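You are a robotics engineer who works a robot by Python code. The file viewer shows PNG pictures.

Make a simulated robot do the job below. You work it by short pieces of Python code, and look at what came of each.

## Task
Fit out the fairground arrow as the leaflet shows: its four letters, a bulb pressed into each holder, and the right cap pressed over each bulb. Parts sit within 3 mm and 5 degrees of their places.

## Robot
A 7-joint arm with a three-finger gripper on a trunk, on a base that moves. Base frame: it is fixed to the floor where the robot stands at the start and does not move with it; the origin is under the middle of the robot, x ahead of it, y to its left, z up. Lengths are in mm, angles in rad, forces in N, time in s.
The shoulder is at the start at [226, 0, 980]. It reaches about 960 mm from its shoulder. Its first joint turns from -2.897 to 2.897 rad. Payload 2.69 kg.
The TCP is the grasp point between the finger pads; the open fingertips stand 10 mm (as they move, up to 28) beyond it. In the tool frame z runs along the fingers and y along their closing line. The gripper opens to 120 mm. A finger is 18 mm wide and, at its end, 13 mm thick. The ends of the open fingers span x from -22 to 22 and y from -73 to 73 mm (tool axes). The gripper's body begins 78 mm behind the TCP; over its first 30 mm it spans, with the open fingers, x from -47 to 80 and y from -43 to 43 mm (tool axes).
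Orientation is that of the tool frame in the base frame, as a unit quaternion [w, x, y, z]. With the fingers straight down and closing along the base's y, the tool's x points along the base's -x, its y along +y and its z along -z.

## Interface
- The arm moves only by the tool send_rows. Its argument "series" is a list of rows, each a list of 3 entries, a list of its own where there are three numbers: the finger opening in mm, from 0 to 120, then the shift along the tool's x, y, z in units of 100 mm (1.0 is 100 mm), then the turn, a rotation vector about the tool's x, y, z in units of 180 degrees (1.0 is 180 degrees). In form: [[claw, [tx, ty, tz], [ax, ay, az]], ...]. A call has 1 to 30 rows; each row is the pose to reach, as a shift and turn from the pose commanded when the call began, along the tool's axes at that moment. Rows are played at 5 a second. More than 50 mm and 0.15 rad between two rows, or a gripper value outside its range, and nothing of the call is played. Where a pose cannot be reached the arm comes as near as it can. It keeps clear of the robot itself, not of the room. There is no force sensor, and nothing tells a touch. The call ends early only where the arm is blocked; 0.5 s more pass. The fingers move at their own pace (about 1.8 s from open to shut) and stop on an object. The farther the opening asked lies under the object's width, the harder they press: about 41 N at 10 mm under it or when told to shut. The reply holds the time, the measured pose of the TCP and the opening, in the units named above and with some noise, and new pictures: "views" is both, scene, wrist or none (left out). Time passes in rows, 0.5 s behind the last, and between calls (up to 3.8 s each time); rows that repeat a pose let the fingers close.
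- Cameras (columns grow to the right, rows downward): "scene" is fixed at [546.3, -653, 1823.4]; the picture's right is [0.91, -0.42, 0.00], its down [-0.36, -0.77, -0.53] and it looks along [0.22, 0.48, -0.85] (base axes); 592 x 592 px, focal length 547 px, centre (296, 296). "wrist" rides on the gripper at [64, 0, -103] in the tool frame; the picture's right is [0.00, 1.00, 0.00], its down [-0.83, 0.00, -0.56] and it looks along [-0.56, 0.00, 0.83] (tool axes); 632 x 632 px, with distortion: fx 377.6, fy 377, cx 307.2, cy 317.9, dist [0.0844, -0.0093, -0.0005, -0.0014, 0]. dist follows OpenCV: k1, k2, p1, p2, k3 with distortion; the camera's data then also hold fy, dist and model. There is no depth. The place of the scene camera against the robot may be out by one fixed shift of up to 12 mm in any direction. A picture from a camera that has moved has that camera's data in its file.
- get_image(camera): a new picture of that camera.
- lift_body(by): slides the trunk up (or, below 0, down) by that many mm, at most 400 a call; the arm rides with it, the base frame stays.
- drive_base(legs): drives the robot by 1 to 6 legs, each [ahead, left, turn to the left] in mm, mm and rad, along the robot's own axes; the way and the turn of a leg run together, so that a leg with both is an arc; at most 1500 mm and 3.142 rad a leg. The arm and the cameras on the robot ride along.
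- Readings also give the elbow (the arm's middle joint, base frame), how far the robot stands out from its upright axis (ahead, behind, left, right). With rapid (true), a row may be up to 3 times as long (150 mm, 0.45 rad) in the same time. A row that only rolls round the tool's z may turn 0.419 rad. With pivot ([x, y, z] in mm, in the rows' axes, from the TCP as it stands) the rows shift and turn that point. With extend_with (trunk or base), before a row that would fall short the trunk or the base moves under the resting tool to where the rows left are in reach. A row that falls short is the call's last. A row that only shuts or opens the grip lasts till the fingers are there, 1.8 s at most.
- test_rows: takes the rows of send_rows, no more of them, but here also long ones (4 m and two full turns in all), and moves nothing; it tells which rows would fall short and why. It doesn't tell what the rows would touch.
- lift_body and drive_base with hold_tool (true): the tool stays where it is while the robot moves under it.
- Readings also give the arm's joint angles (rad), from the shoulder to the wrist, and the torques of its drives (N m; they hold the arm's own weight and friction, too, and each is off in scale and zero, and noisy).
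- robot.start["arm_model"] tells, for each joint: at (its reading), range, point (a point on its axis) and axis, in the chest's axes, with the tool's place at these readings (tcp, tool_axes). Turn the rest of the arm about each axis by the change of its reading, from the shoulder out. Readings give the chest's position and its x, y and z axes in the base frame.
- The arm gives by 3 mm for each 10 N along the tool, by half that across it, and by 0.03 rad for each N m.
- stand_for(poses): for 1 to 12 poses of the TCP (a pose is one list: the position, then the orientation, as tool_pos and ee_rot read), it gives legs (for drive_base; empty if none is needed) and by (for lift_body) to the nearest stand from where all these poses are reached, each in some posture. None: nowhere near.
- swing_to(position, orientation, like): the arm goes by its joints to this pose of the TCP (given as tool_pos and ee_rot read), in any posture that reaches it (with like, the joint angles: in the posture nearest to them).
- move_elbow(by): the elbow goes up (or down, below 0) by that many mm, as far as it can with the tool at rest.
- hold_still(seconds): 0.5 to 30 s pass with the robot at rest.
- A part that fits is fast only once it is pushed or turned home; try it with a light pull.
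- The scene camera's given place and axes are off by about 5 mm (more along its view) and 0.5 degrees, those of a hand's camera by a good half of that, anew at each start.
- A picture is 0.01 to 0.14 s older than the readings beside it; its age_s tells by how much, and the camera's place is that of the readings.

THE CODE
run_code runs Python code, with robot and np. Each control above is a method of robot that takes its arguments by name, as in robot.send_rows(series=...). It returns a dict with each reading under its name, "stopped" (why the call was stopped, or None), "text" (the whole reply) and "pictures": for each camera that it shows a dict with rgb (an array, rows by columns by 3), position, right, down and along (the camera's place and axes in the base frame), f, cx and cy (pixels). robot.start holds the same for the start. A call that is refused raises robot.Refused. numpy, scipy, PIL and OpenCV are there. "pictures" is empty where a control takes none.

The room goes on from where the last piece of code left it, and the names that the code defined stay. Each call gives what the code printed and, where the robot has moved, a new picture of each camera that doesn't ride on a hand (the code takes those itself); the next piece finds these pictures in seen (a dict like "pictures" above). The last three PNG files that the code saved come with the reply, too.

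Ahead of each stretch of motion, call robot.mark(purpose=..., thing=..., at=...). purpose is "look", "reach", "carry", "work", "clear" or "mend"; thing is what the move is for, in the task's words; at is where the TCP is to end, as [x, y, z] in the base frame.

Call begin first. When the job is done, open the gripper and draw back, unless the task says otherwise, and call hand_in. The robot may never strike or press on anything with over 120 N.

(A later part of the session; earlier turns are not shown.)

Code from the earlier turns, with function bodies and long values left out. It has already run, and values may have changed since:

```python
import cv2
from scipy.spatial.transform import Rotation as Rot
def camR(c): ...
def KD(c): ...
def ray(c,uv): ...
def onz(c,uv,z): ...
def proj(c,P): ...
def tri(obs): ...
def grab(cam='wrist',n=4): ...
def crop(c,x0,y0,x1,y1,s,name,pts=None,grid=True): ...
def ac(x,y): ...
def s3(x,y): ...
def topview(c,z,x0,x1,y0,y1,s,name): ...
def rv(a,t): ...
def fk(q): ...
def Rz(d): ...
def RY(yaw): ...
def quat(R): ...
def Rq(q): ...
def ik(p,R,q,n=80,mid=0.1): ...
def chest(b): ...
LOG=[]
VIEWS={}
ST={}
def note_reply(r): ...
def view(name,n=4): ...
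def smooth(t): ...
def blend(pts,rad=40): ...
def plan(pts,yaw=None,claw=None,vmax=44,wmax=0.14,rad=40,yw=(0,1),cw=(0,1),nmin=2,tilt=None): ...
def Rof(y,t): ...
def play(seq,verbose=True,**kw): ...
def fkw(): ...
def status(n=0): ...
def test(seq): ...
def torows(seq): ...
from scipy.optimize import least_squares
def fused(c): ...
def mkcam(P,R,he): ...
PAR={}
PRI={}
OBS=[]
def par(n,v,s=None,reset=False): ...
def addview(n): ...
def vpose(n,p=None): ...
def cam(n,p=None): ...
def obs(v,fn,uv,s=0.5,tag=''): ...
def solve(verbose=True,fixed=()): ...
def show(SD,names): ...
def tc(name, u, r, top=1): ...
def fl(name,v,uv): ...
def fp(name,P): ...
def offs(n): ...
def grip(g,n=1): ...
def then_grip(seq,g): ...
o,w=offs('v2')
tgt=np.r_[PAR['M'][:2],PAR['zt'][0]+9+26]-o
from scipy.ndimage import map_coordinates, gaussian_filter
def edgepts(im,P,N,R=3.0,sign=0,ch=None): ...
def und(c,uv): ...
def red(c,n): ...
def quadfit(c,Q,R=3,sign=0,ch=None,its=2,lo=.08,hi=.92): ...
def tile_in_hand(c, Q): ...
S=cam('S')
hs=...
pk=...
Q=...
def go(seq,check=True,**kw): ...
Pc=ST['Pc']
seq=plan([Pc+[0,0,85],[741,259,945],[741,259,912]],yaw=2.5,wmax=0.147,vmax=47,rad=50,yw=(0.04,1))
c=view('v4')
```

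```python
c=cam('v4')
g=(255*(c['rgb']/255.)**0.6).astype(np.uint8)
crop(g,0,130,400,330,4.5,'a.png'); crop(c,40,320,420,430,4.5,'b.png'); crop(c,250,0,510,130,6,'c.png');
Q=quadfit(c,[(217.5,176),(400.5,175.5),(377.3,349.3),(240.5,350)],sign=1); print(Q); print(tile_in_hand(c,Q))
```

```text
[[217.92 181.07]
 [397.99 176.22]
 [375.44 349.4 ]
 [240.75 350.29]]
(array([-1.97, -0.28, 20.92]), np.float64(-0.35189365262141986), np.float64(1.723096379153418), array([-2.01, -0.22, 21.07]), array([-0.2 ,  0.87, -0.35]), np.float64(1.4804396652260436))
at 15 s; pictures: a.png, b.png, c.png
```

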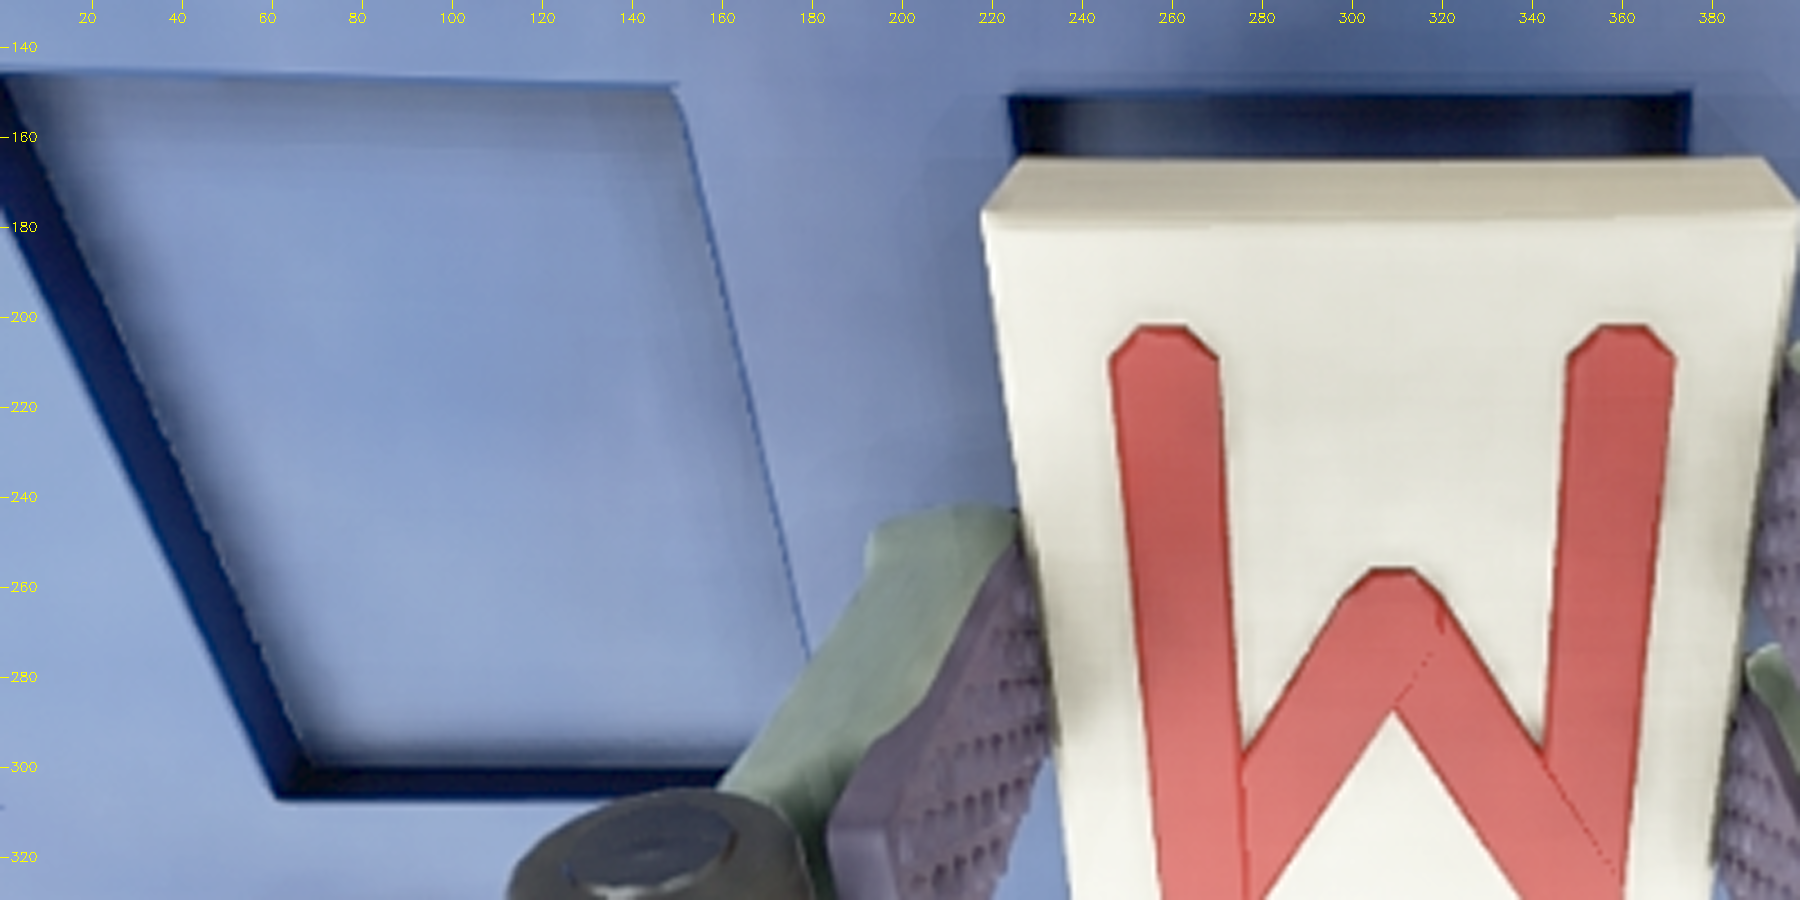

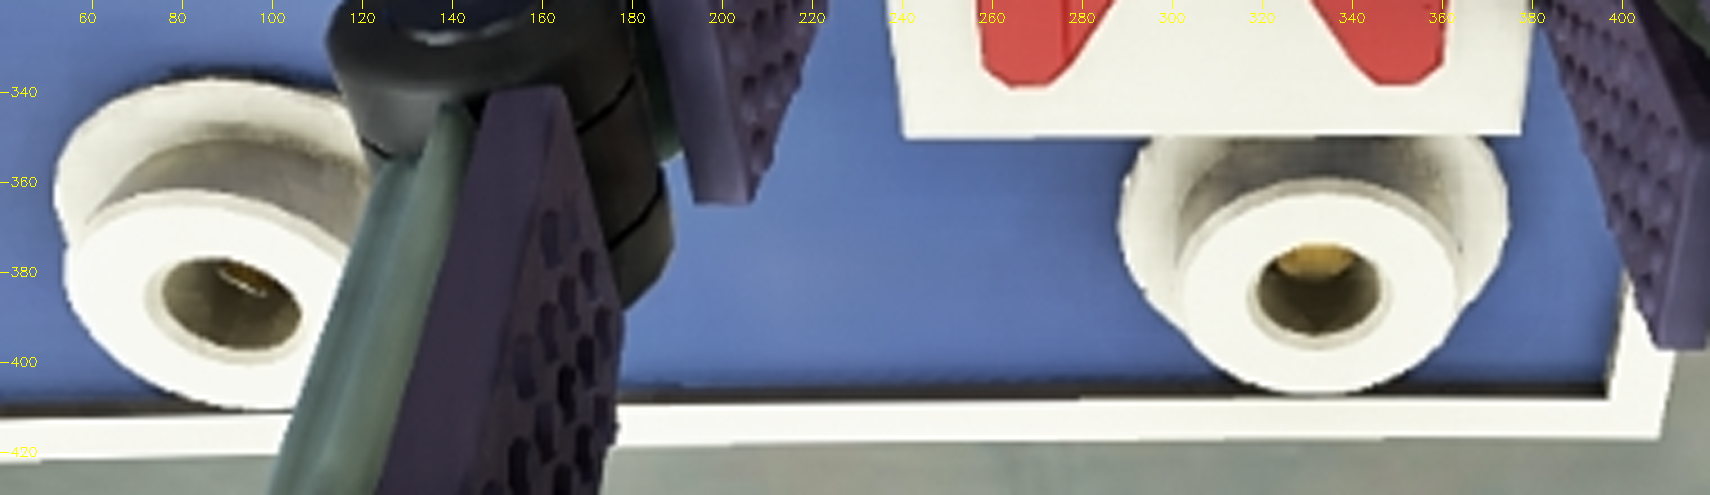

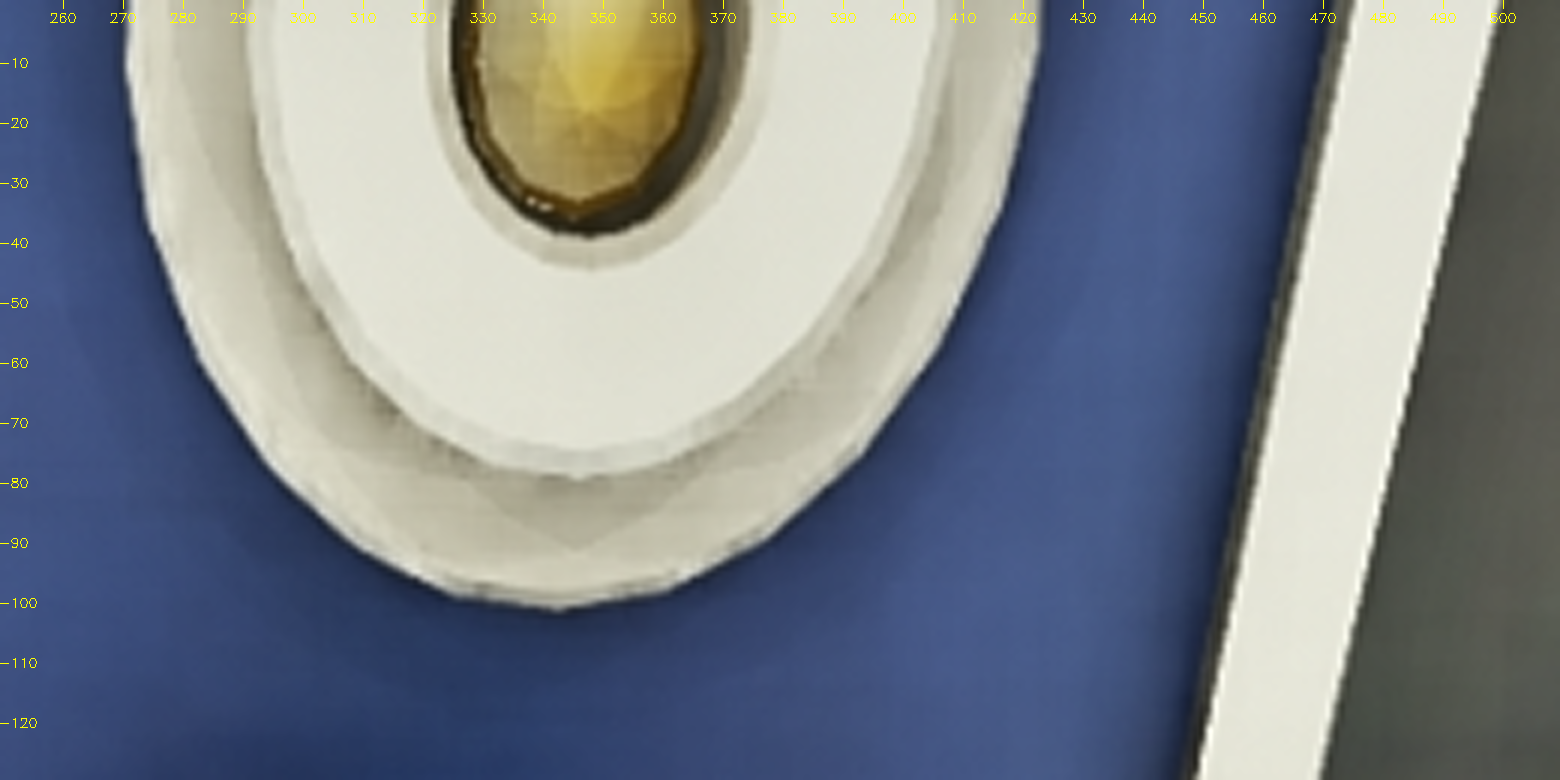

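```python
RES=[]
def solve(verbose=True,fixed=(),only=None):
    names=[n for n in PAR if n not in fixed and (only is None or n in only)]; sz=[len(PAR[n]) for n in names]; ix=np.r_[0,np.cumsum(sz)]
    class TP(dict):
        def __getitem__(s,k): s.used.add(k); return dict.__getitem__(s,k)
    blocks=[(v,(lambda fn,uv,s: lambda p,c:((proj(c,fn(p))-uv)/s).ravel())(fn,uv,s),tag) for v,fn,uv,s,tag in OBS]+list(RES)
    blocks+=[(None,(lambda n,m,s: lambda p,c:(p[n]-m)/s)(n,m,s),'prior '+n) for n,(m,s) in PRI.items()]
    act=[];deps=[]
    for b in blocks:
        t=TP(PAR); t.used=set(); b[1](t,cam(b[0],t) if b[0] else None)
        if t.used&set(names): act.append(b); deps.append(t.used)
    def un(x): 
        p=dict(PAR); p.update({n:x[ix[i]:ix[i+1]] for i,n in enumerate(names)}); return p
    def ev(p,idx):
        cs={None:None}; out=[]
        for j in idx:
            v=act[j][0]
            if v not in cs: cs[v]=cam(v,p)
            out.append(act[j][1](p,cs[v]))
        return out
    allj=range(len(act)); off=np.r_[0,np.cumsum([len(e) for e in ev(PAR,allj)])]
    res=lambda x: np.concatenate(ev(un(x),allj))
    def jac(x):
        r0=ev(un(x),allj); J=np.zeros((off[-1],len(x)))
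        for i,n in enumerate(names):
            idx=[j for j in allj if n in deps[j]]
            for k in range(ix[i],ix[i+1]):
                y=x.copy(); y[k]+=1e-3
                for j,e in zip(idx,ev(un(y),idx)): J[off[j]:off[j+1],k]=(e-r0[j])/1e-3
        return J
    r=least_squares(res,np.concatenate([PAR[n] for n in names]),jac=jac,loss='soft_l1',f_scale=2,x_scale='jac',max_nfev=25,ftol=1e-5)
    PAR.update(un(r.x)); C=np.linalg.pinv(r.jac.T@r.jac); sd=np.sqrt(np.diag(C))
    SD={n:sd[ix[i]:ix[i+1]] for i,n in enumerate(names)}
    if verbose:
        for b,e in zip(act,ev(PAR,allj)):
            if np.sqrt((e**2).mean())>1.8: print('  big',b[0],b[2],e[:6])
        print('cost',round(r.cost,1),len(r.fun))
    return SD
par('brd',[741.6,258.9,2.5]); par('zb',860); par('zh',874); par('pock',[85,57.5,69.5]); par('pdep',6)
par('hu',[-14,107,228,358,470]); par('hv',[72.8,80.3]); par('rh',6.3); par('rp',15); par('rf',23); par('zf',2,1.5)
def B(p,u,v,z):
    x,y,a=p['brd']; a=np.radians(a); return np.array([x+v*np.cos(a)+u*np.sin(a),y+v*np.sin(a)-u*np.cos(a),z])
def toB(p,P):
    x,y,a=p['brd']; a=np.radians(a); d=P[...,:2]-[x,y]; return d@np.array([np.sin(a),-np.cos(a)]),d@np.array([np.cos(a),np.sin(a)])
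def holder(k,p=None):
    p=p or PAR; i=int(k[2])-1; s=1 if k[1]=='T' else -1
    return B(p,p['hu'][i],0 if i==4 else s*p['hv'][1 if i==3 else 0],p['zh'][0])
def pocket(i,p=None,su=0,sv=0,dz=0):
    p=p or PAR; return B(p,(i-1)*p['pock'][0]+su*p['pock'][1]/2,sv*p['pock'][2]/2,p['zb'][0]-dz)
HK=list(hs)
OBS[:]=[o for o in OBS if o[4] not in ('hT5','hT4','hB4')]
for k in ('hT5','hT4','hB4'): PAR.pop(k,None)
for k,u in hs.items(): obs('S',(lambda k: lambda p:holder(k,p))(k),ac(*u),.5,k)
for i,(k,u) in enumerate(pk.items()):
    for (su,sv),x in zip([(-1,-1),(-1,1),(1,1),(1,-1)],u): obs('S',(lambda i,su,sv: lambda p:pocket(i+1,p,su,sv))(i,su,sv),ac(*x),.8,k)
for v,k,uv in [('v1','hT5',(430.6,399)),('v1','hT4',(523,448.5)),('v0','hB4',(472,473.4))]: obs(v,(lambda k: lambda p:holder(k,p))(k),uv,.6,k)
def circ_edges(c,C,r,sign,R=3,n=48,ch=None,minc=12,arc=None):
    a=np.linspace(0,2*np.pi,n,endpoint=False) if arc is None else np.radians(np.linspace(*arc,n))
    U=np.c_[np.cos(a),np.sin(a),0*a]; P=proj(c,C+r*U); T=proj(c,C+r*np.c_[np.cos(a+.01),np.sin(a+.01),0*a])-P
    N=np.c_[T[:,1],-T[:,0]]; N/=np.linalg.norm(N,axis=1)[:,None]; N*=np.sign(((proj(c,C+1.05*r*U)-P)*N).sum(1))[:,None]
    H,W=c['rgb'].shape[:2]; ok=(P>3).all(1)&(P[:,0]<W-4)&(P[:,1]<H-4)
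    E,s=edgepts(c['rgb'],P[ok],N[ok],R,sign,ch); return E[s>minc]
def fitcirc(c,E,z,r=None):
    X=onz(c,E,z)[:,:2]
    f=lambda x:np.linalg.norm(X-x[:2],axis=1)-(x[2] if r is None else r)
    m=X.mean(0); s=least_squares(f,np.r_[m,np.linalg.norm(X-m,axis=1).mean()][:3 if r is None else 2],loss='cauchy',f_scale=.2); return s.x,s.fun
def addhole(v,k,C0=None,show=None):
    c=cam(v); C=holder(k) if C0 is None else C0; r=PAR['rh'][0]
    for R in (5,2.5):
        E=circ_edges(c,C,r,1,R); x,e=fitcirc(c,E,C[2],None if R<3 else r); C=np.r_[x[:2],C[2]]
    E=E[np.abs(e)<.35]; s=0.12*np.sqrt(len(E)/3)
    RES.append((v,lambda p,c:(np.linalg.norm((onz(c,E,p['zh'][0])-holder(k,p))[:,:2],axis=1)-p['rh'][0])/s,'hole '+k))
    print(v,k,x,len(E),'vs model',x[:2]-holder(k)[:2]); return E
def pockedge(v,i,axis,side,uv,s=.3):
    uv=np.array(uv,float)
    def f(p,c):
        u,w=toB(p,onz(c,uv,p['zb'][0]))
        return ((u-(i-1)*p['pock'][0]-side*p['pock'][1]/2) if axis=='u' else (w-side*p['pock'][2]/2))/s
    RES.append((v,f,f'pe{i}{axis}{side}'))
c=cam('v4')
E1=addhole('v4','hT1',onz(c,(332.5,383.5),874)); E2=addhole('v4','hT2',onz(c,(91,387),874)); E3=addhole('v4','hB1',onz(c,(349.5,6),874))
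pockedge('v4',1,'v',-1,[(230,150.2),(370,149.8)]); pockedge('v4',1,'u',1,[(223,152),(224.2,163)]); pockedge('v4',1,'u',-1,[(375.6,152),(375,163)])
pockedge('v4',2,'v',-1,[(10,145.3),(145,148.3)]); pockedge('v4',2,'u',-1,[(152,158),(178.7,273)]); pockedge('v4',2,'v',1,[(65,307.4),(125,307.5)]); pockedge('v4',2,'u',1,[(1,178),(60,305)])
obs('v4',lambda p:pocket(2,p,1,1,p['pdep'][0]),(69,299.7),1,'pdep')
SD=solve(); show(SD,['he','sc','zt','tile','brd','zb','zh','pock','pdep','hu','hv','rh','e76','Vv4'])
P,R=vpose('v4'); print('pocket in tool',R.T@(pocket(1)-P),'yaw',np.degrees(np.arctan2(-R[1,0],-R[0,0])),offs('v4'))
pts=np.r_[E1,E2,E3,[proj(cam('v4'),pocket(i,None,a,b)) for i in (1,2) for a in (-1,1) for b in (-1,1)]]
crop(c,0,0,440,420,4,'a.png',pts);
```

```text
v4 hT1 [812.27 272.04   6.94] 48 vs model [-1.45 -4.02]
v4 hT2 [817.4  152.82   6.87] 48 vs model [-1.59 -2.36]
v4 hB1 [667.01 265.44   6.97] 26 vs model [-1.25 -4.27]
cost 35.4 382
he [-1.29 -0.71  0.29 -2.28 -2.41  3.21] +- [0.66 0.26 2.46 1.22 1.61 1.25]
sc [ -8.87  -4.15   6.99 -10.89   7.89  -0.86] +- [5.5  3.46 4.41 3.81 5.13 1.66]
zt [821.1] +- [2.57]
tile [56.34 68.22 15.85] +- [0.2  0.26 0.23]
brd [740.56 253.89   2.59] +- [0.74 0.49 0.08]
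zb [860.39] +- [2.53]
zh [873.8] +- [2.53]
pock [83.7  57.01 68.77] +- [0.28 0.28 0.31]
pdep [6.99] +- [0.69]
hu [-14.93 104.63 224.12 353.95 464.15] +- [0.18 0.38 1.1  0.8  0.84]
hv [72.7  79.96] +- [0.25 0.57]
rh [6.92] +- [0.05]
e76 [22.47] +- [2.74]
Vv4 [-0.04  0.06  0.04 -0.47  0.03 -0.05] +- [0.43 0.45 0.42 1.08 1.17 1.08]
pocket in tool [ 0.46 -3.16 51.25] yaw 2.4007961228039645 (array([-0.04, -1.94, -0.37]), array([ 0.,  0., -0.]))
at 15 s; pictures: a.png
```

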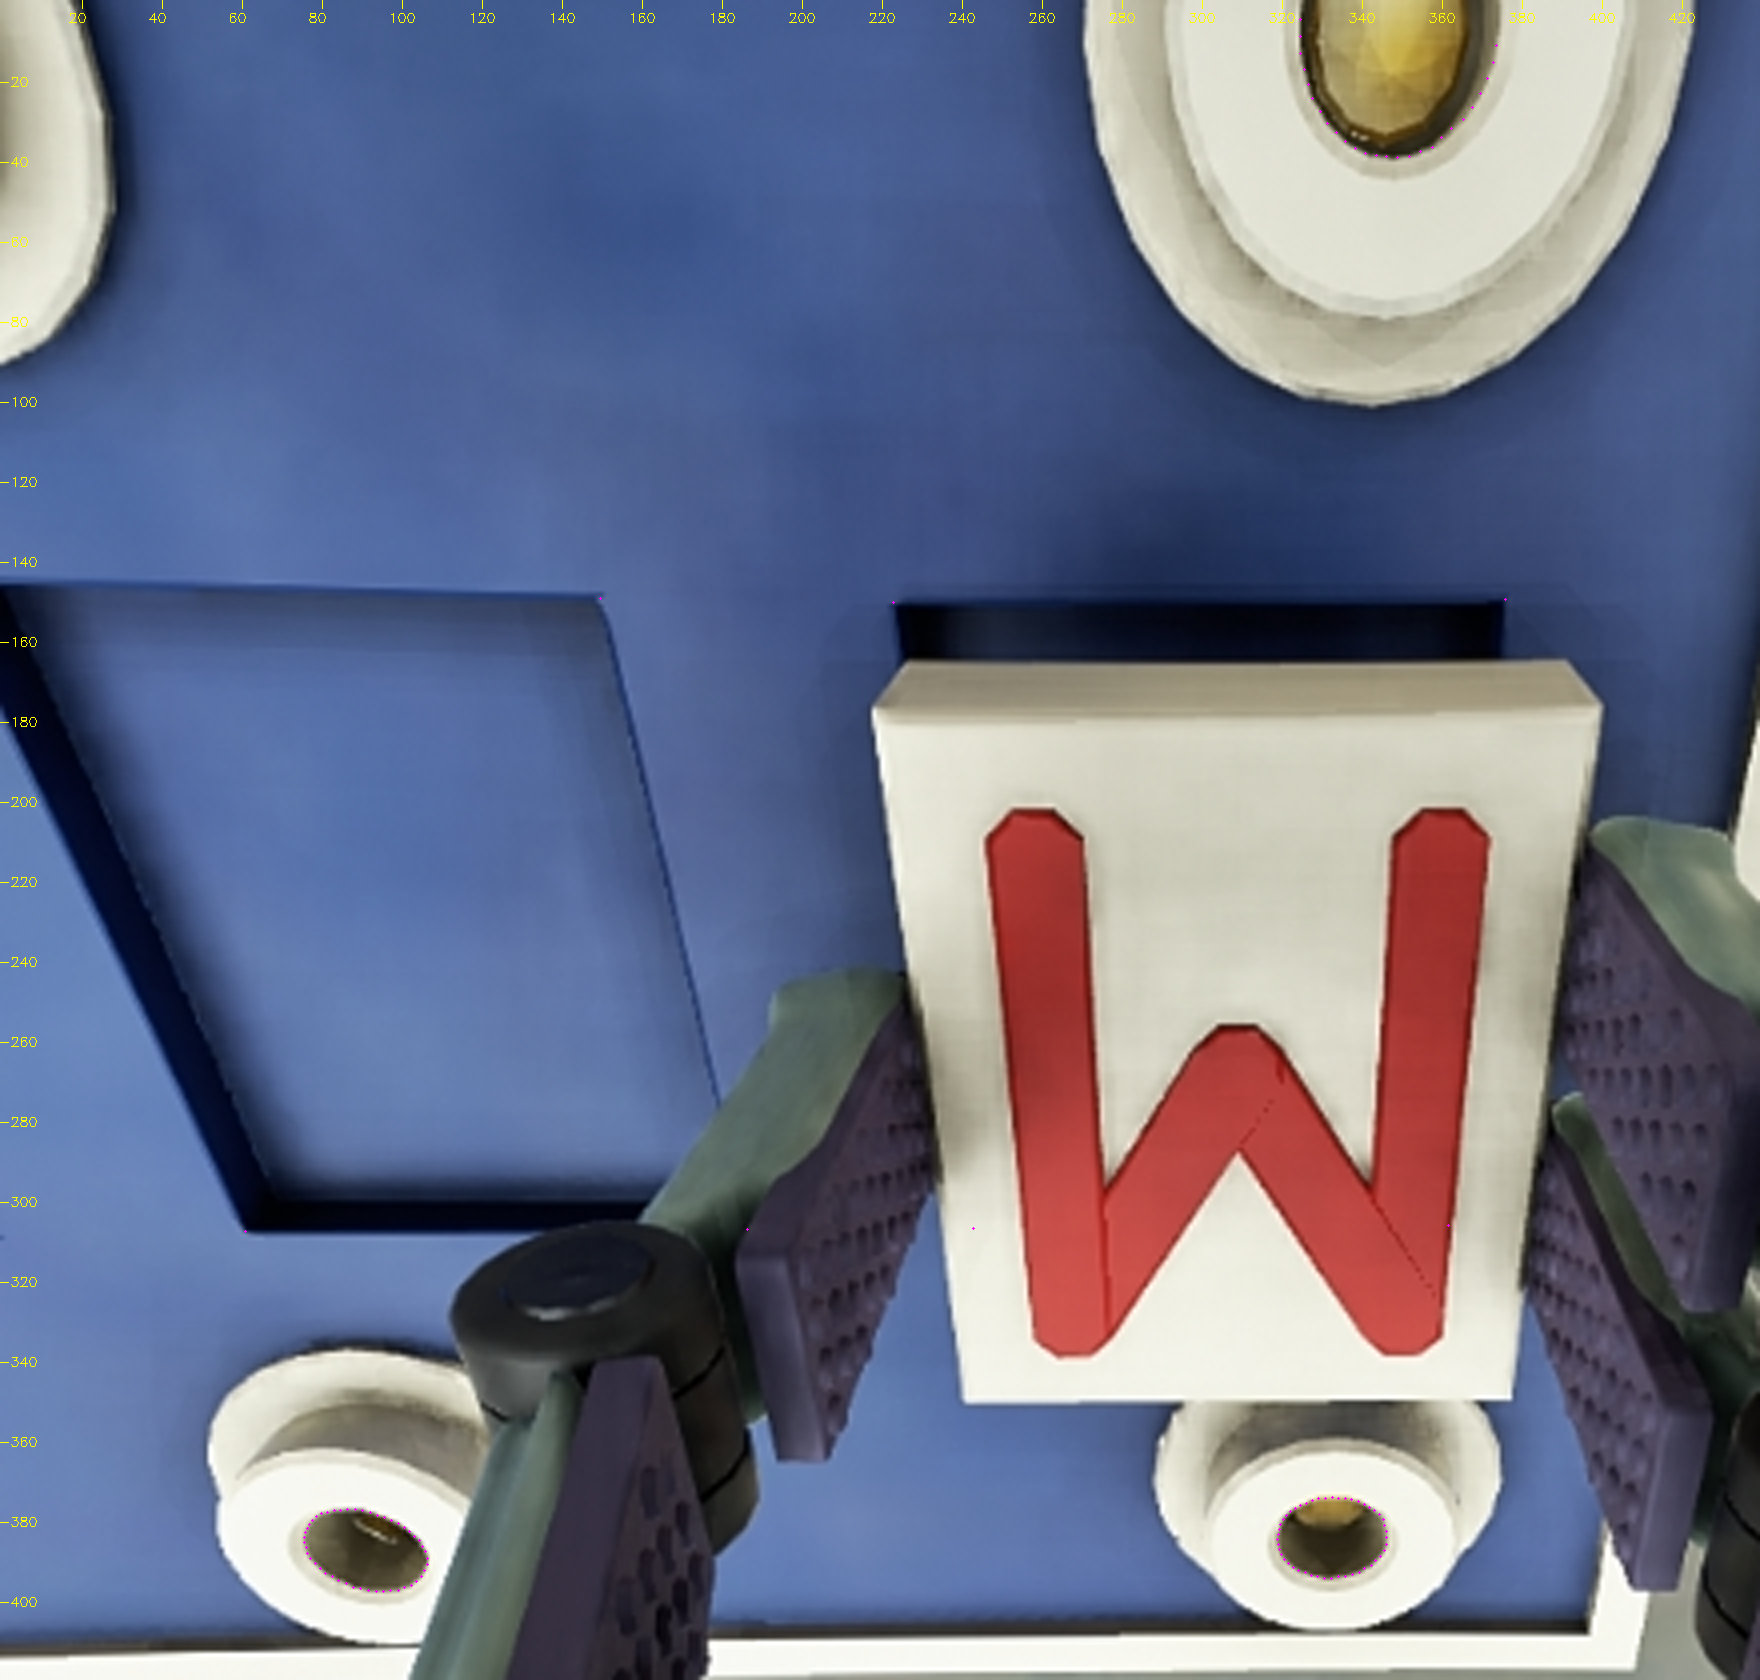

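```python
QM=np.array([[217.4,176.15],[400.06,175.82],[376.79,349.54],[240.45,349.87]])
th=tile_in_hand(None,QM); print(th)
def vyaw(R): return np.degrees(np.arctan2(-R[1,0],-R[0,0]))
def cmd_for(v,Ptarget,held,dyaw=0):
    """commanded TCP so that tool point held comes to Ptarget, from view v"""
    P,R=vpose(v); R2=Rz(dyaw)@R
    return VIEWS[v]['Pc']+(Ptarget-R2@held-P)
held=th[0]+[0,0,PAR['tile'][2]]
P,R=vpose('v4'); dyaw=PAR['brd'][2]-(vyaw(R)-th[1]); print(dyaw, Rot.from_matrix(R@RY(vyaw(R)).T).as_rotvec()*1000)
tgt=cmd_for('v4',pocket(1)+[0,0,2.5],held,dyaw); print(tgt)
go(plan([tgt],yaw=ST['yaw']+dyaw,vmax=10))
c=view('v5'); addview('v5')
def holes(v,keys=None,minn=14,tol=3.0):
    c=cam(v); out=[]
    for k in keys or HK:
        C=holder(k); uv=proj(c,C); r=PAR['rh'][0]
        if not(-15<uv[0]<647 and -15<uv[1]<505) or (C-c['position'])@c['along']<20: continue
        try:
            for R in (6,2.5):
                E=circ_edges(c,C,r,1,R,minc=25); x,e=fitcirc(c,E,C[2],r); C=np.r_[x[:2],C[2]]
            E=E[np.abs(e)<.3]
        except Exception as ex: continue
        if len(E)<minn or np.linalg.norm((C-holder(k))[:2])>tol: print(' skip',k,len(E),(C-holder(k))[:2]); continue
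        dist=np.linalg.norm(C-c['position']); s=0.1*np.sqrt(len(E)/3)*max(1,dist/150)
        RES.append((v,(lambda E,k,s:lambda p,c:(np.linalg.norm((onz(c,E,p['zh'][0])-holder(k,p))[:,:2],axis=1)-p['rh'][0])/s)(E,k,s),'hole '+k))
        print(' ',v,k,len(E),'vs model',(C-holder(k))[:2]); out.append(E)
    return np.concatenate(out) if out else np.zeros((0,2))
E=holes('v5'); SD=solve(); show(SD,['he','brd','zb','zh','Vv5'])
P,R=vpose('v5'); th=tile_in_hand(None,QM); print('pocket in tool',R.T@(pocket(1)-P),'tile',th[0]+[0,0,PAR['tile'][2]],th[1],'yaw',vyaw(R),offs('v5'))
g=(255*(c['rgb']/255.)**0.6).astype(np.uint8)
crop(g,200,145,420,200,8,'a.png',[proj(cam('v5'),pocket(1,None,a,-1)) for a in (-1,1)]); crop(c,0,0,632,520,2,'b.png',E);
```

```text
(array([-0.99, -0.07, 19.55]), np.float64(0.10136225840014276), np.float64(0.314509379196636), array([-1.06, -0.07, 19.76]), array([ 0.1 ,  0.  , -0.47]), np.float64(0.24820040127497123))
0.29272584315304284 [ 0.05  1.51 -0.  ]
[739.66 255.85 898.65]
[2 rows] t=15.9 cmd [739.66 255.85 898.65] 2.8 meas-cmd [ 0.04 -1.15 -1.15] fk-cmd [ 2.18 -0.14 -1.48] rot mrad [2.   0.05 1.25] g 55.8 
    q [-1.81  1.85  1.33  1.99 -1.92 -1.67 -0.28] tau [ 0.3  15.02 -5.91 -2.04 -0.03 -0.09  0.  ] chest [334.8 -38.  979.3]
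  v5 hT1 48 vs model [-0.03  0.74]
  v5 hT2 43 vs model [-0.38  0.83]
  v5 hB1 24 vs model [0.08 0.94]
 skip hB4 3 [ 92.31 386.86]
code19:33: RuntimeWarning: invalid value encountered in sqrt
  PAR.update(un(r.x)); C=np.linalg.pinv(r.jac.T@r.jac); sd=np.sqrt(np.diag(C))
cost 38.5 503
he [-1.26 -0.66  0.26 -1.74 -2.47  2.87] +- [0.65 0.24 2.46 1.02 1.58 1.18]
brd [740.6  254.3    2.58] +- [0.68 0.43 0.07]
zb [860.28] +- [2.52]
zh [873.71] +- [2.52]
Vv5 [-0.01 -0.4   0.04 -0.52 -0.14  0.77] +- [0.32 0.37 0.32 1.   1.18 0.94]
pocket in tool [ 0.03 -0.89 37.79] tile [-0.95 -0.07 35.35] 0.07665772473854215 yaw 2.894880483158165 (array([ 0.94, -0.73, -0.59]), array([0., 0., 0.]))
at 16 s; pictures: scene, a.png, b.png
```

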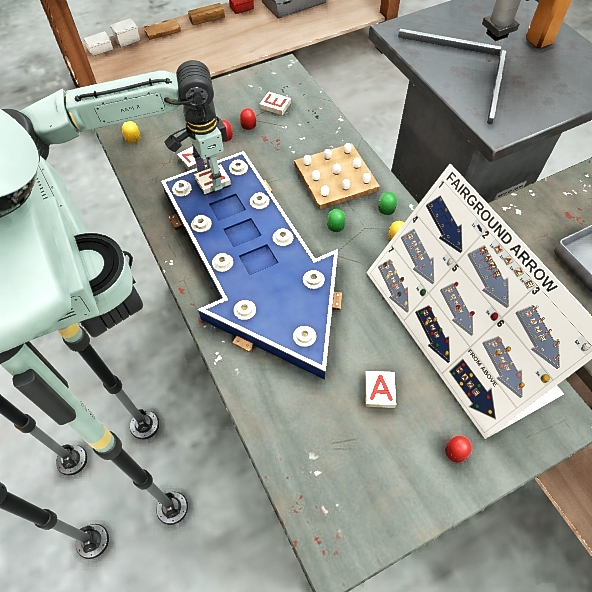

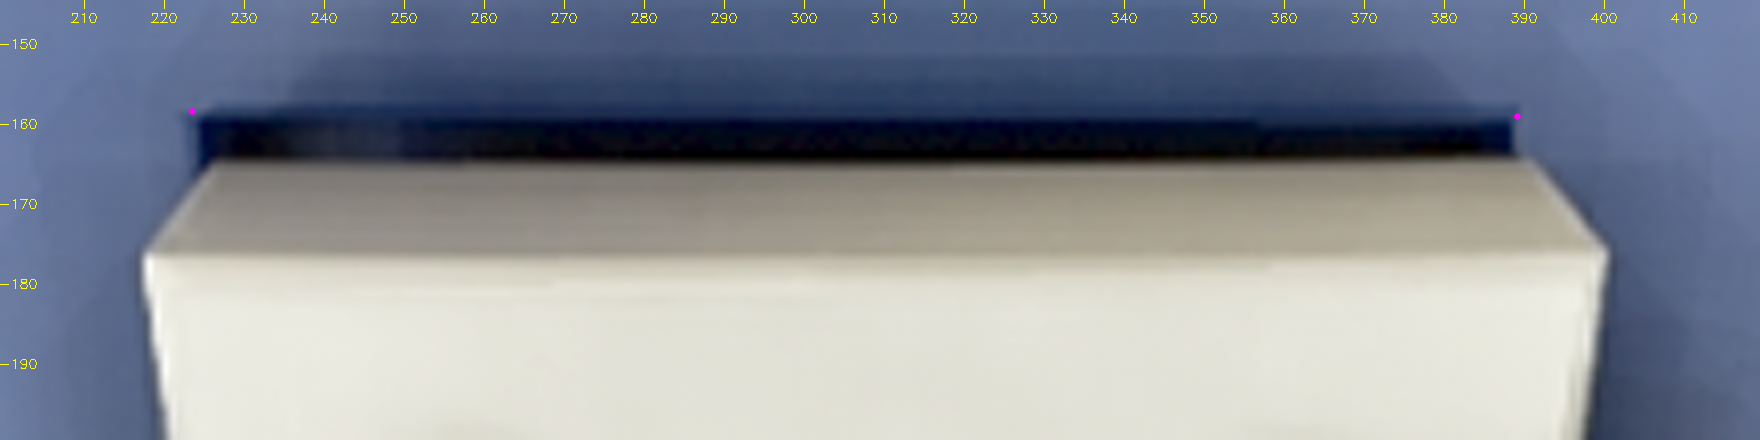

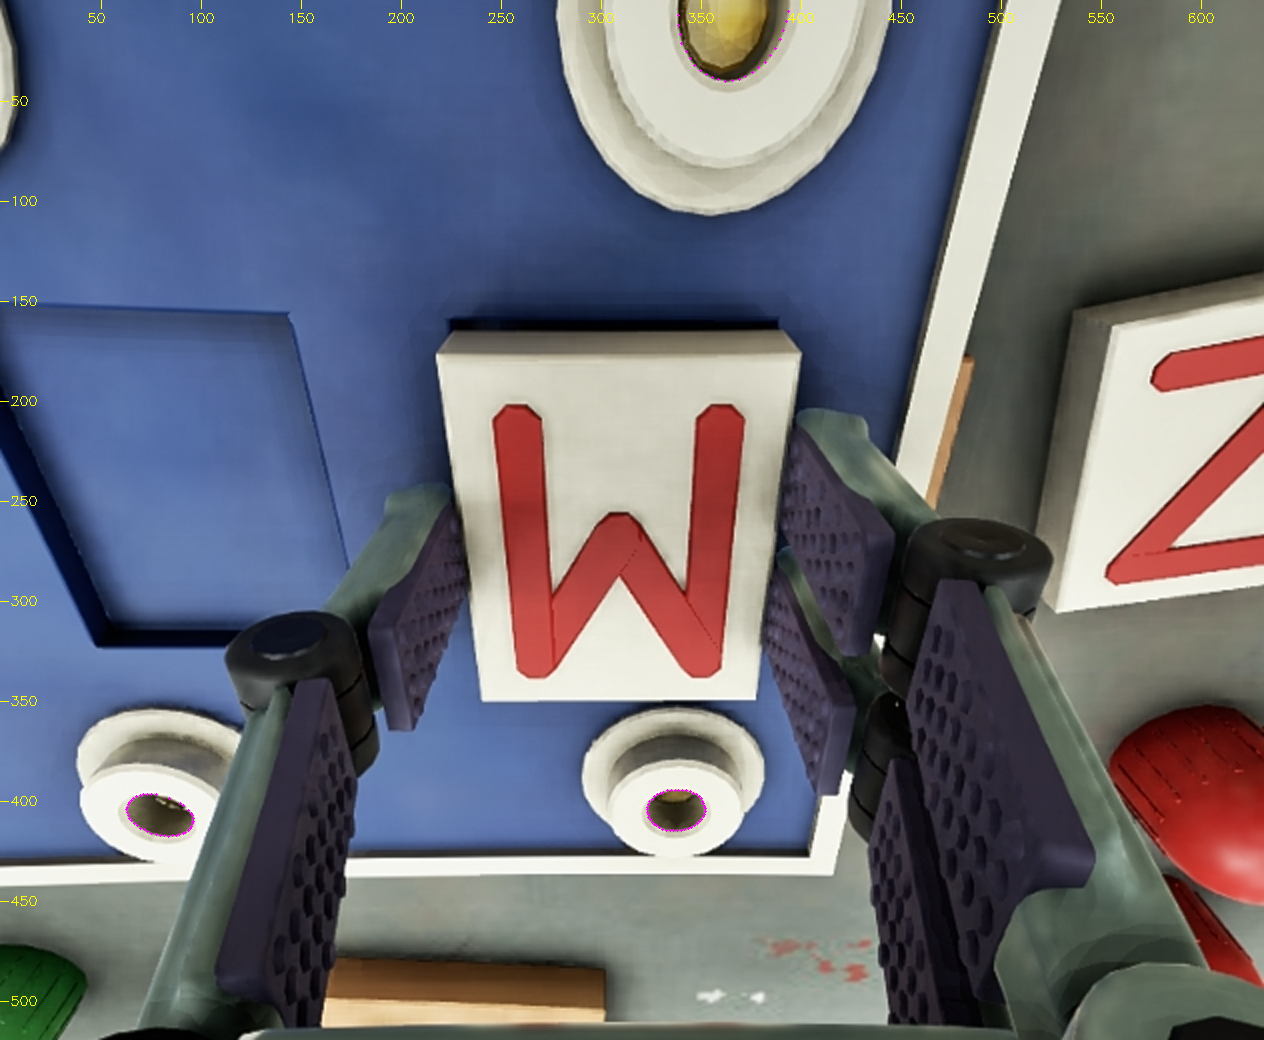

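```python
held=th[0]+[0,0,PAR['tile'][2]]
P,R=vpose('v5'); dyaw=PAR['brd'][2]-(vyaw(R)-th[1]); print(dyaw)
tgt=cmd_for('v5',pocket(1),held,dyaw*.7); y=ST['yaw']+dyaw*.7; z3=np.zeros(3)
go([(46,tgt+[0,0,1.5],y,z3),(46,tgt+[0,0,-1],y,z3),(46,tgt+[0,0,-3.5],y,z3)])
def look_tile(v,i,Q0=None):
    global th
    c=view(v); addview(v); E=holes(v); SD=solve(only=['V'+v],verbose=False)
    P,R=vpose(v); print('pocket in tool',R.T@(pocket(i)-P),'tile',th[0]+[0,0,PAR['tile'][2]],round(th[1],2),'yaw',round(vyaw(R),2),offs(v)[0])
    g=(255*(c['rgb']/255.)**0.6).astype(np.uint8)
    crop(g,200,145,420,200,8,'a.png',[proj(cam(v),pocket(i,None,a,-1)) for a in (-1,1)]); crop(c,0,0,632,520,2,'b.png',E)
look_tile('v6',1)
```

```text
-0.24019649305216273
[3 rows] t=16.8 cmd [738.72 254.98 892.71] 2.6 meas-cmd [1.28 0.32 1.29] fk-cmd [1.97 0.48 1.73] rot mrad [3.95 2.09 2.18] g 55.8 
    q [-1.81  1.84  1.33  2.   -1.91 -1.67 -0.28] tau [ 0.22 13.6  -4.4  -1.54  0.05 -0.49 -0.07] chest [334.7 -38.2 979.5]
  v6 hT1 48 vs model [1.02 0.82]
  v6 hT2 45 vs model [0.97 0.45]
  v6 hB1 26 vs model [0.59 0.82]
 skip hB4 5 [ 93.08 386.11]
pocket in tool [-0.97 -0.34 34.29] tile [-0.95 -0.07 35.35] 0.08 yaw 2.83 [ 0.92 -0.54  1.86]
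at 17 s; pictures: scene, a.png, b.png
```

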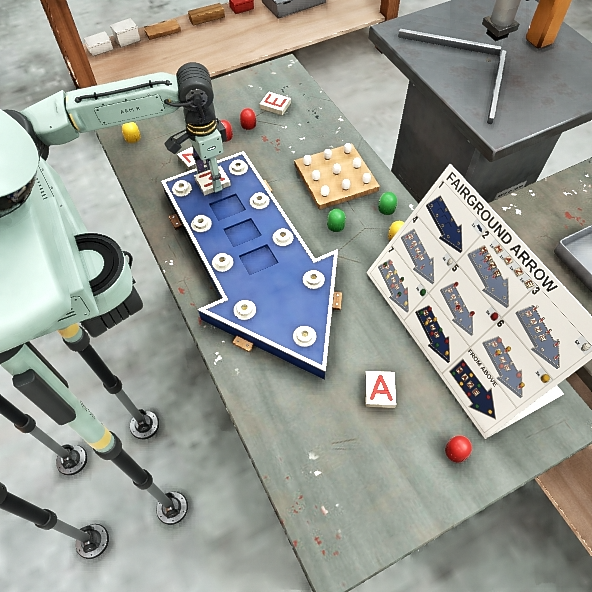

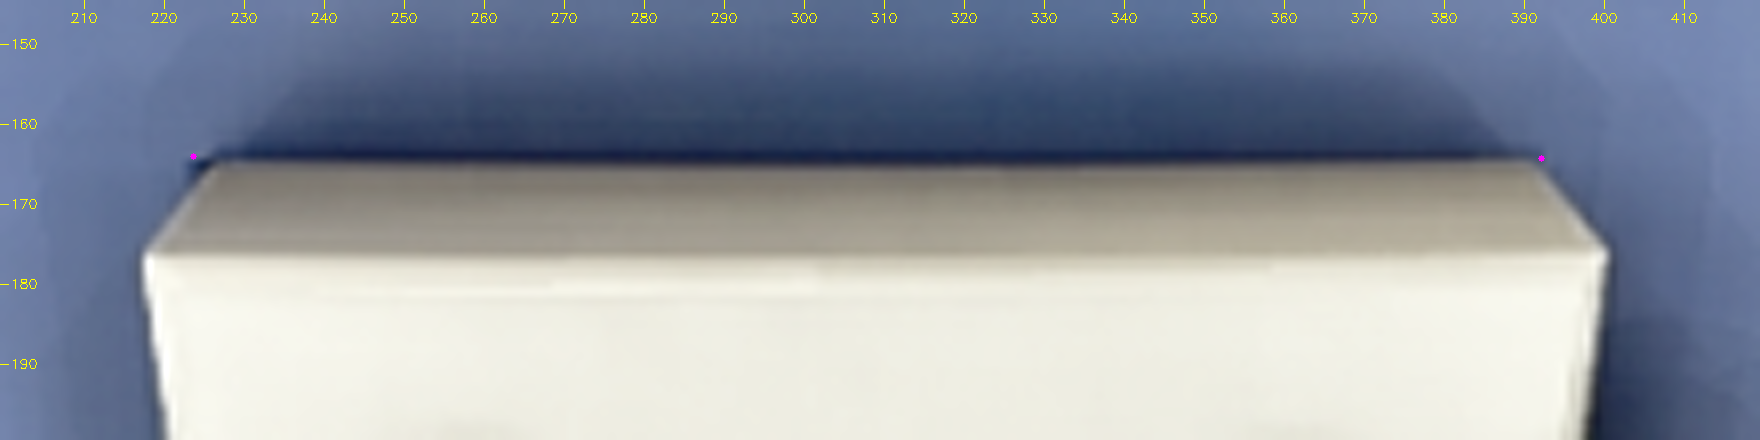

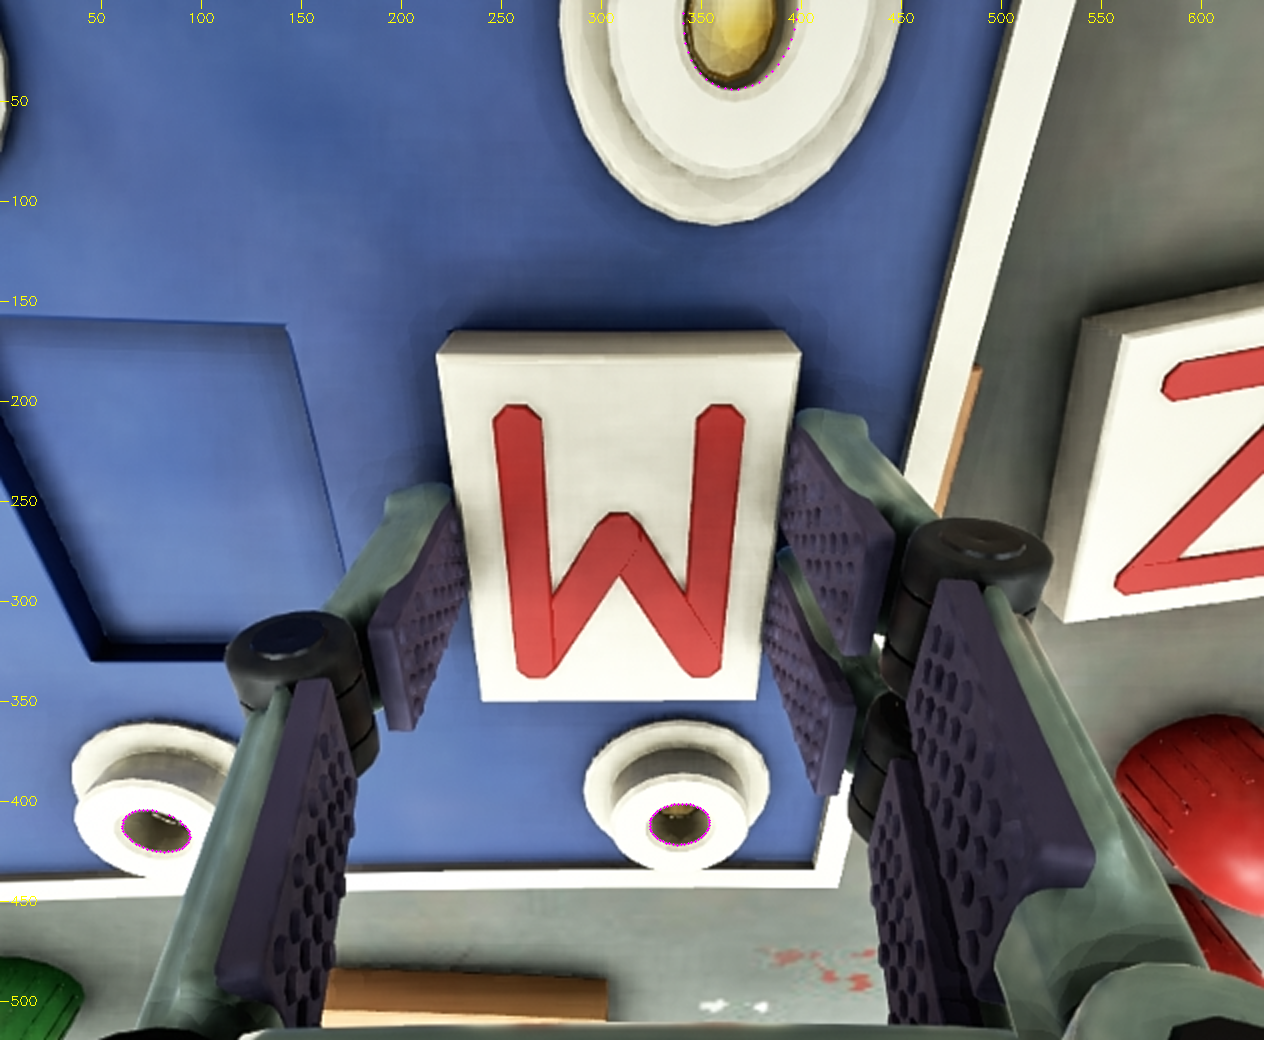

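```python
def wrench(i0,i1=-1,tip=35):
    q=np.array(LOG[i1]['joint angles']); P,R,pts,axs=fk(q); P=P+R[:,2]*tip
    J=np.r_[np.cross(axs,(P-pts)/1000).T,axs.T]
    d=np.array(LOG[i1]['joint torques'])-np.array(LOG[i0]['joint torques'])
    s=np.array([.3,.3,.2,.15,.04,.04,.03]); pr=np.array([15,15,40,.3,.3,.2])
    A=np.r_[-J.T/s[:,None],np.diag(1/pr)]; w=np.linalg.lstsq(A,np.r_[d/s,np.zeros(6)],rcond=None)[0]
    return w, d+J.T@w
print(wrench(-2)); print(wrench(-3))
for L in LOG: print(L['joint torques'],L['joint angles'])
```

```text
(array([ 0.85, -0.21,  4.  , -0.1 , -0.13, -0.07]), array([ 0.3 , -0.75, -0.19, -0.  ,  0.01, -0.02, -0.  ]))
(array([ 2.99, -0.06,  4.43, -0.07,  0.29, -0.  ]), array([ 0.08, -1.23, -0.36,  0.06,  0.02, -0.02, -0.  ]))
[0.5, 12.4, -4.11, -3.45, -0.03, -0.06, -0.02] [0.098, 1.937, 0.878, 2.03, -2.257, -1.955, -2.402]
[0.47, 12.6, -4.12, -3.48, -0.03, -0.12, 0.01] [0.098, 1.937, 0.878, 2.03, -2.257, -1.955, -2.402]
[0.2, 22.85, -5.28, -0.07, 0.01, 0.02, -0.06] [0.328, 1.775, 1.428, 1.124, -1.696, -1.789, 1.993]
[0.31, 23.57, -5.48, -0.04, 0.02, -0.02, -0.02] [0.321, 1.698, 1.449, 1.159, -1.641, -1.733, 1.99]
[1.04, 15.68, -5.9, -2.37, 0.08, 0.05, -0.06] [-1.806, 1.866, 1.312, 1.965, -1.944, -1.686, -0.258]
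[0.3, 15.02, -5.91, -2.04, -0.03, -0.09, 0.0] [-1.806, 1.848, 1.332, 1.99, -1.92, -1.669, -0.281]
[0.22, 13.6, -4.4, -1.54, 0.05, -0.49, -0.07] [-1.81, 1.843, 1.335, 1.998, -1.913, -1.665, -0.284]
at 17 s; pictures: none, as the robot has not moved
```

```python
robot.mark(purpose='work',thing='letter M',at=[739,254.5,888])
t=ST['Pc']+[-0.2,-0.5,0]; y=ST['yaw']-0.15
go([(46,t+[0,0,-1.5],y,z3),(46,t+[0,0,-4],y,z3)])
print(wrench(5)); look_tile('v7',1)
```

```text
[2 rows] t=17.7 cmd [738.52 254.48 888.71] 2.5 meas-cmd [ 1.68 -0.48 -0.21] fk-cmd [2.39 0.76 0.72] rot mrad [ 4.04 -1.91 -1.2 ] g 55.8 
    q [-1.81  1.83  1.34  2.01 -1.9  -1.66 -0.28] tau [-0.86 14.47 -5.48 -1.67 -0.1  -0.78  0.13] chest [334.9 -38.  979.3]
(array([ 3.51, -0.54,  0.44,  0.04,  0.27,  0.13]), array([-0.1 , -0.52, -0.16,  0.04,  0.01, -0.  ,  0.  ]))
  v7 hT1 48 vs model [1.02 0.47]
  v7 hT2 42 vs model [0.69 0.59]
  v7 hB1 25 vs model [0.96 0.51]
 skip hB4 7 [108.59 474.38]
pocket in tool [-0.94  0.13 29.33] tile [-0.95 -0.07 35.35] 0.08 yaw 2.4 [ 1.06 -0.45  0.89]
at 18 s; pictures: scene, a.png, b.png
```

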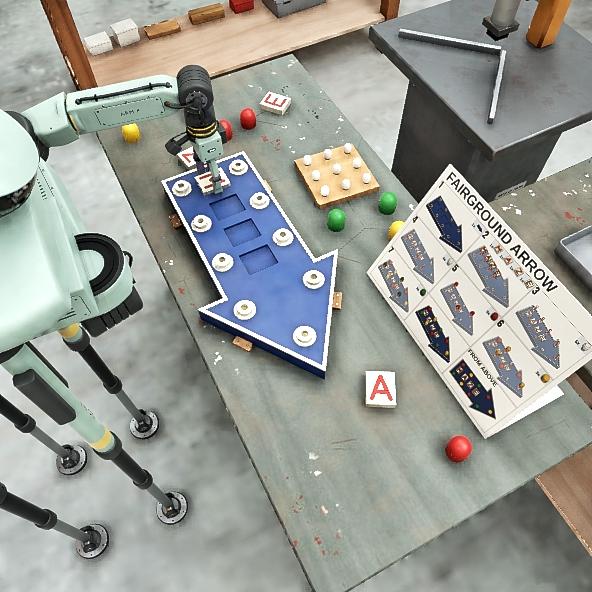

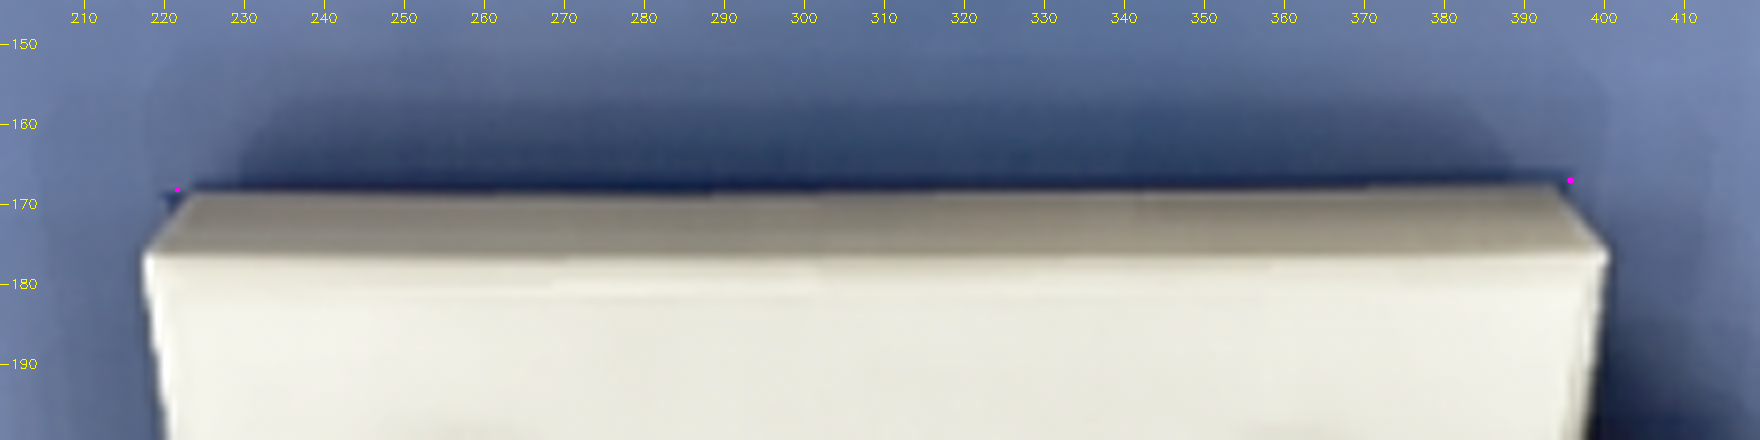

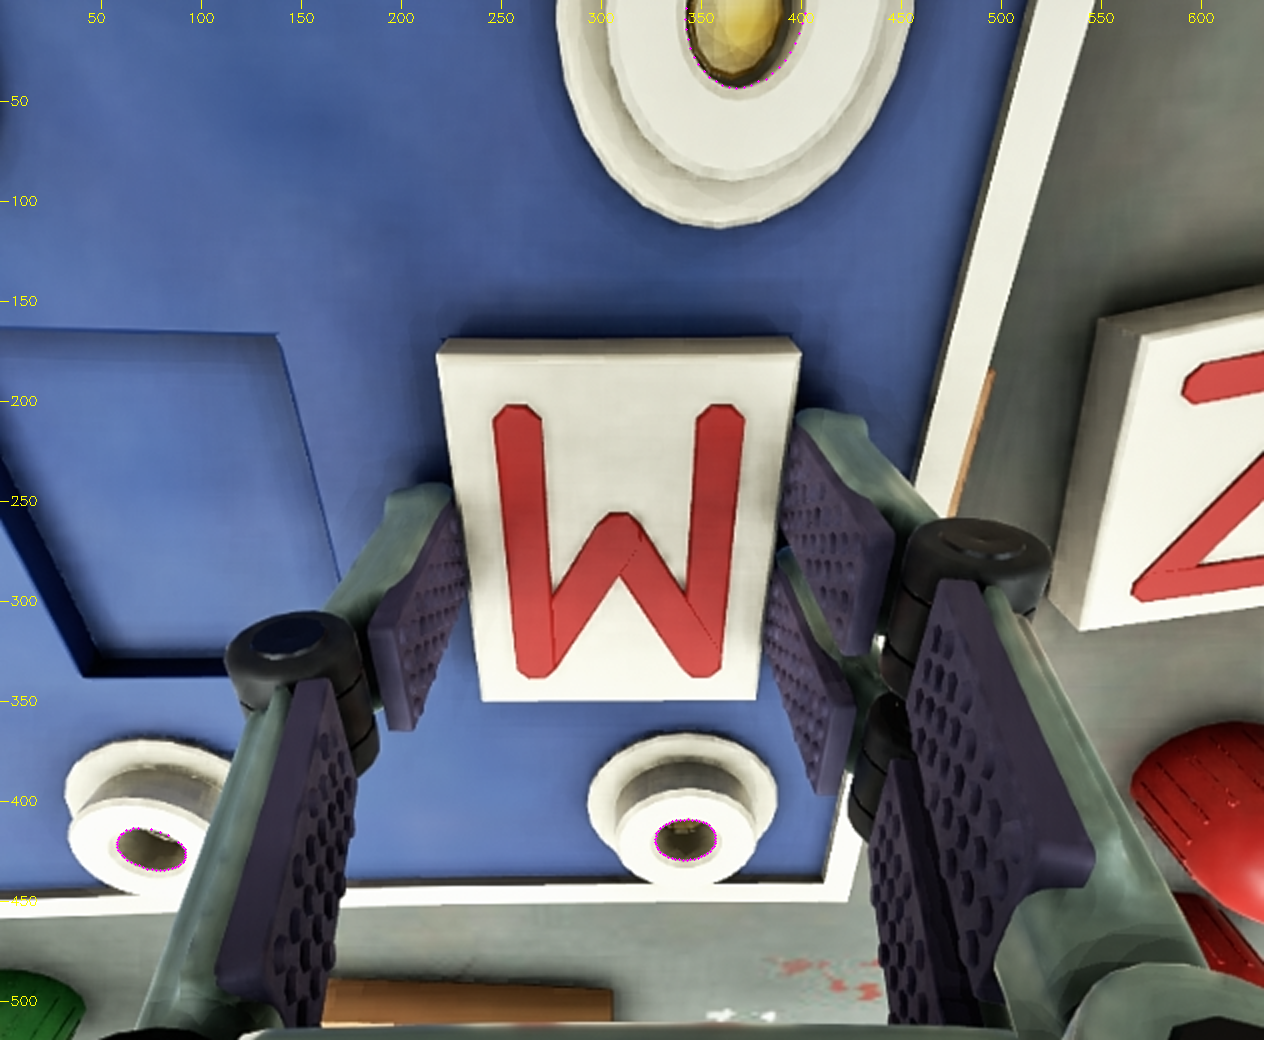

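```python
t=ST['Pc']+[0.3,0,0]; y=ST['yaw']
go([(46,t+[0,0,-2.5],y,z3),(46,t+[0,0,-4.5],y,z3)])
print(wrench(5)); look_tile('v8',1)
c=cam('v8'); print(quadfit(c,QM,R=1.5,sign=1)-QM)
```

```text
[2 rows] t=18.2 cmd [738.82 254.48 884.21] 2.5 meas-cmd [ 1.38 -0.38  3.79] fk-cmd [1.63 0.29 4.41] rot mrad [ 4.04 -1.91 -1.2 ] g 55.8 
    q [-1.81  1.83  1.34  2.01 -1.9  -1.66 -0.28] tau [ 0.69 12.17 -2.88 -0.42 -0.32 -0.67  0.04] chest [334.5 -38.1 979.6]
(array([ 1.6 ,  1.2 ,  8.39, -0.17, -0.18,  0.04]), array([ 0.45, -1.19, -0.31, -0.  ,  0.02, -0.02, -0.  ]))
  v8 hT1 48 vs model [0.66 0.18]
  v8 hT2 42 vs model [0.31 0.48]
  v8 hB1 25 vs model [0.84 0.28]
pocket in tool [-0.97  0.04 28.91] tile [-0.95 -0.07 35.35] 0.08 yaw 2.45 [ 0.76 -0.34  4.97]
[[ 0.01  0.36]
 [-2.08  0.18]
 [-1.14 -0.14]
 [ 0.23  0.58]]
at 18 s; pictures: scene, a.png, b.png
```

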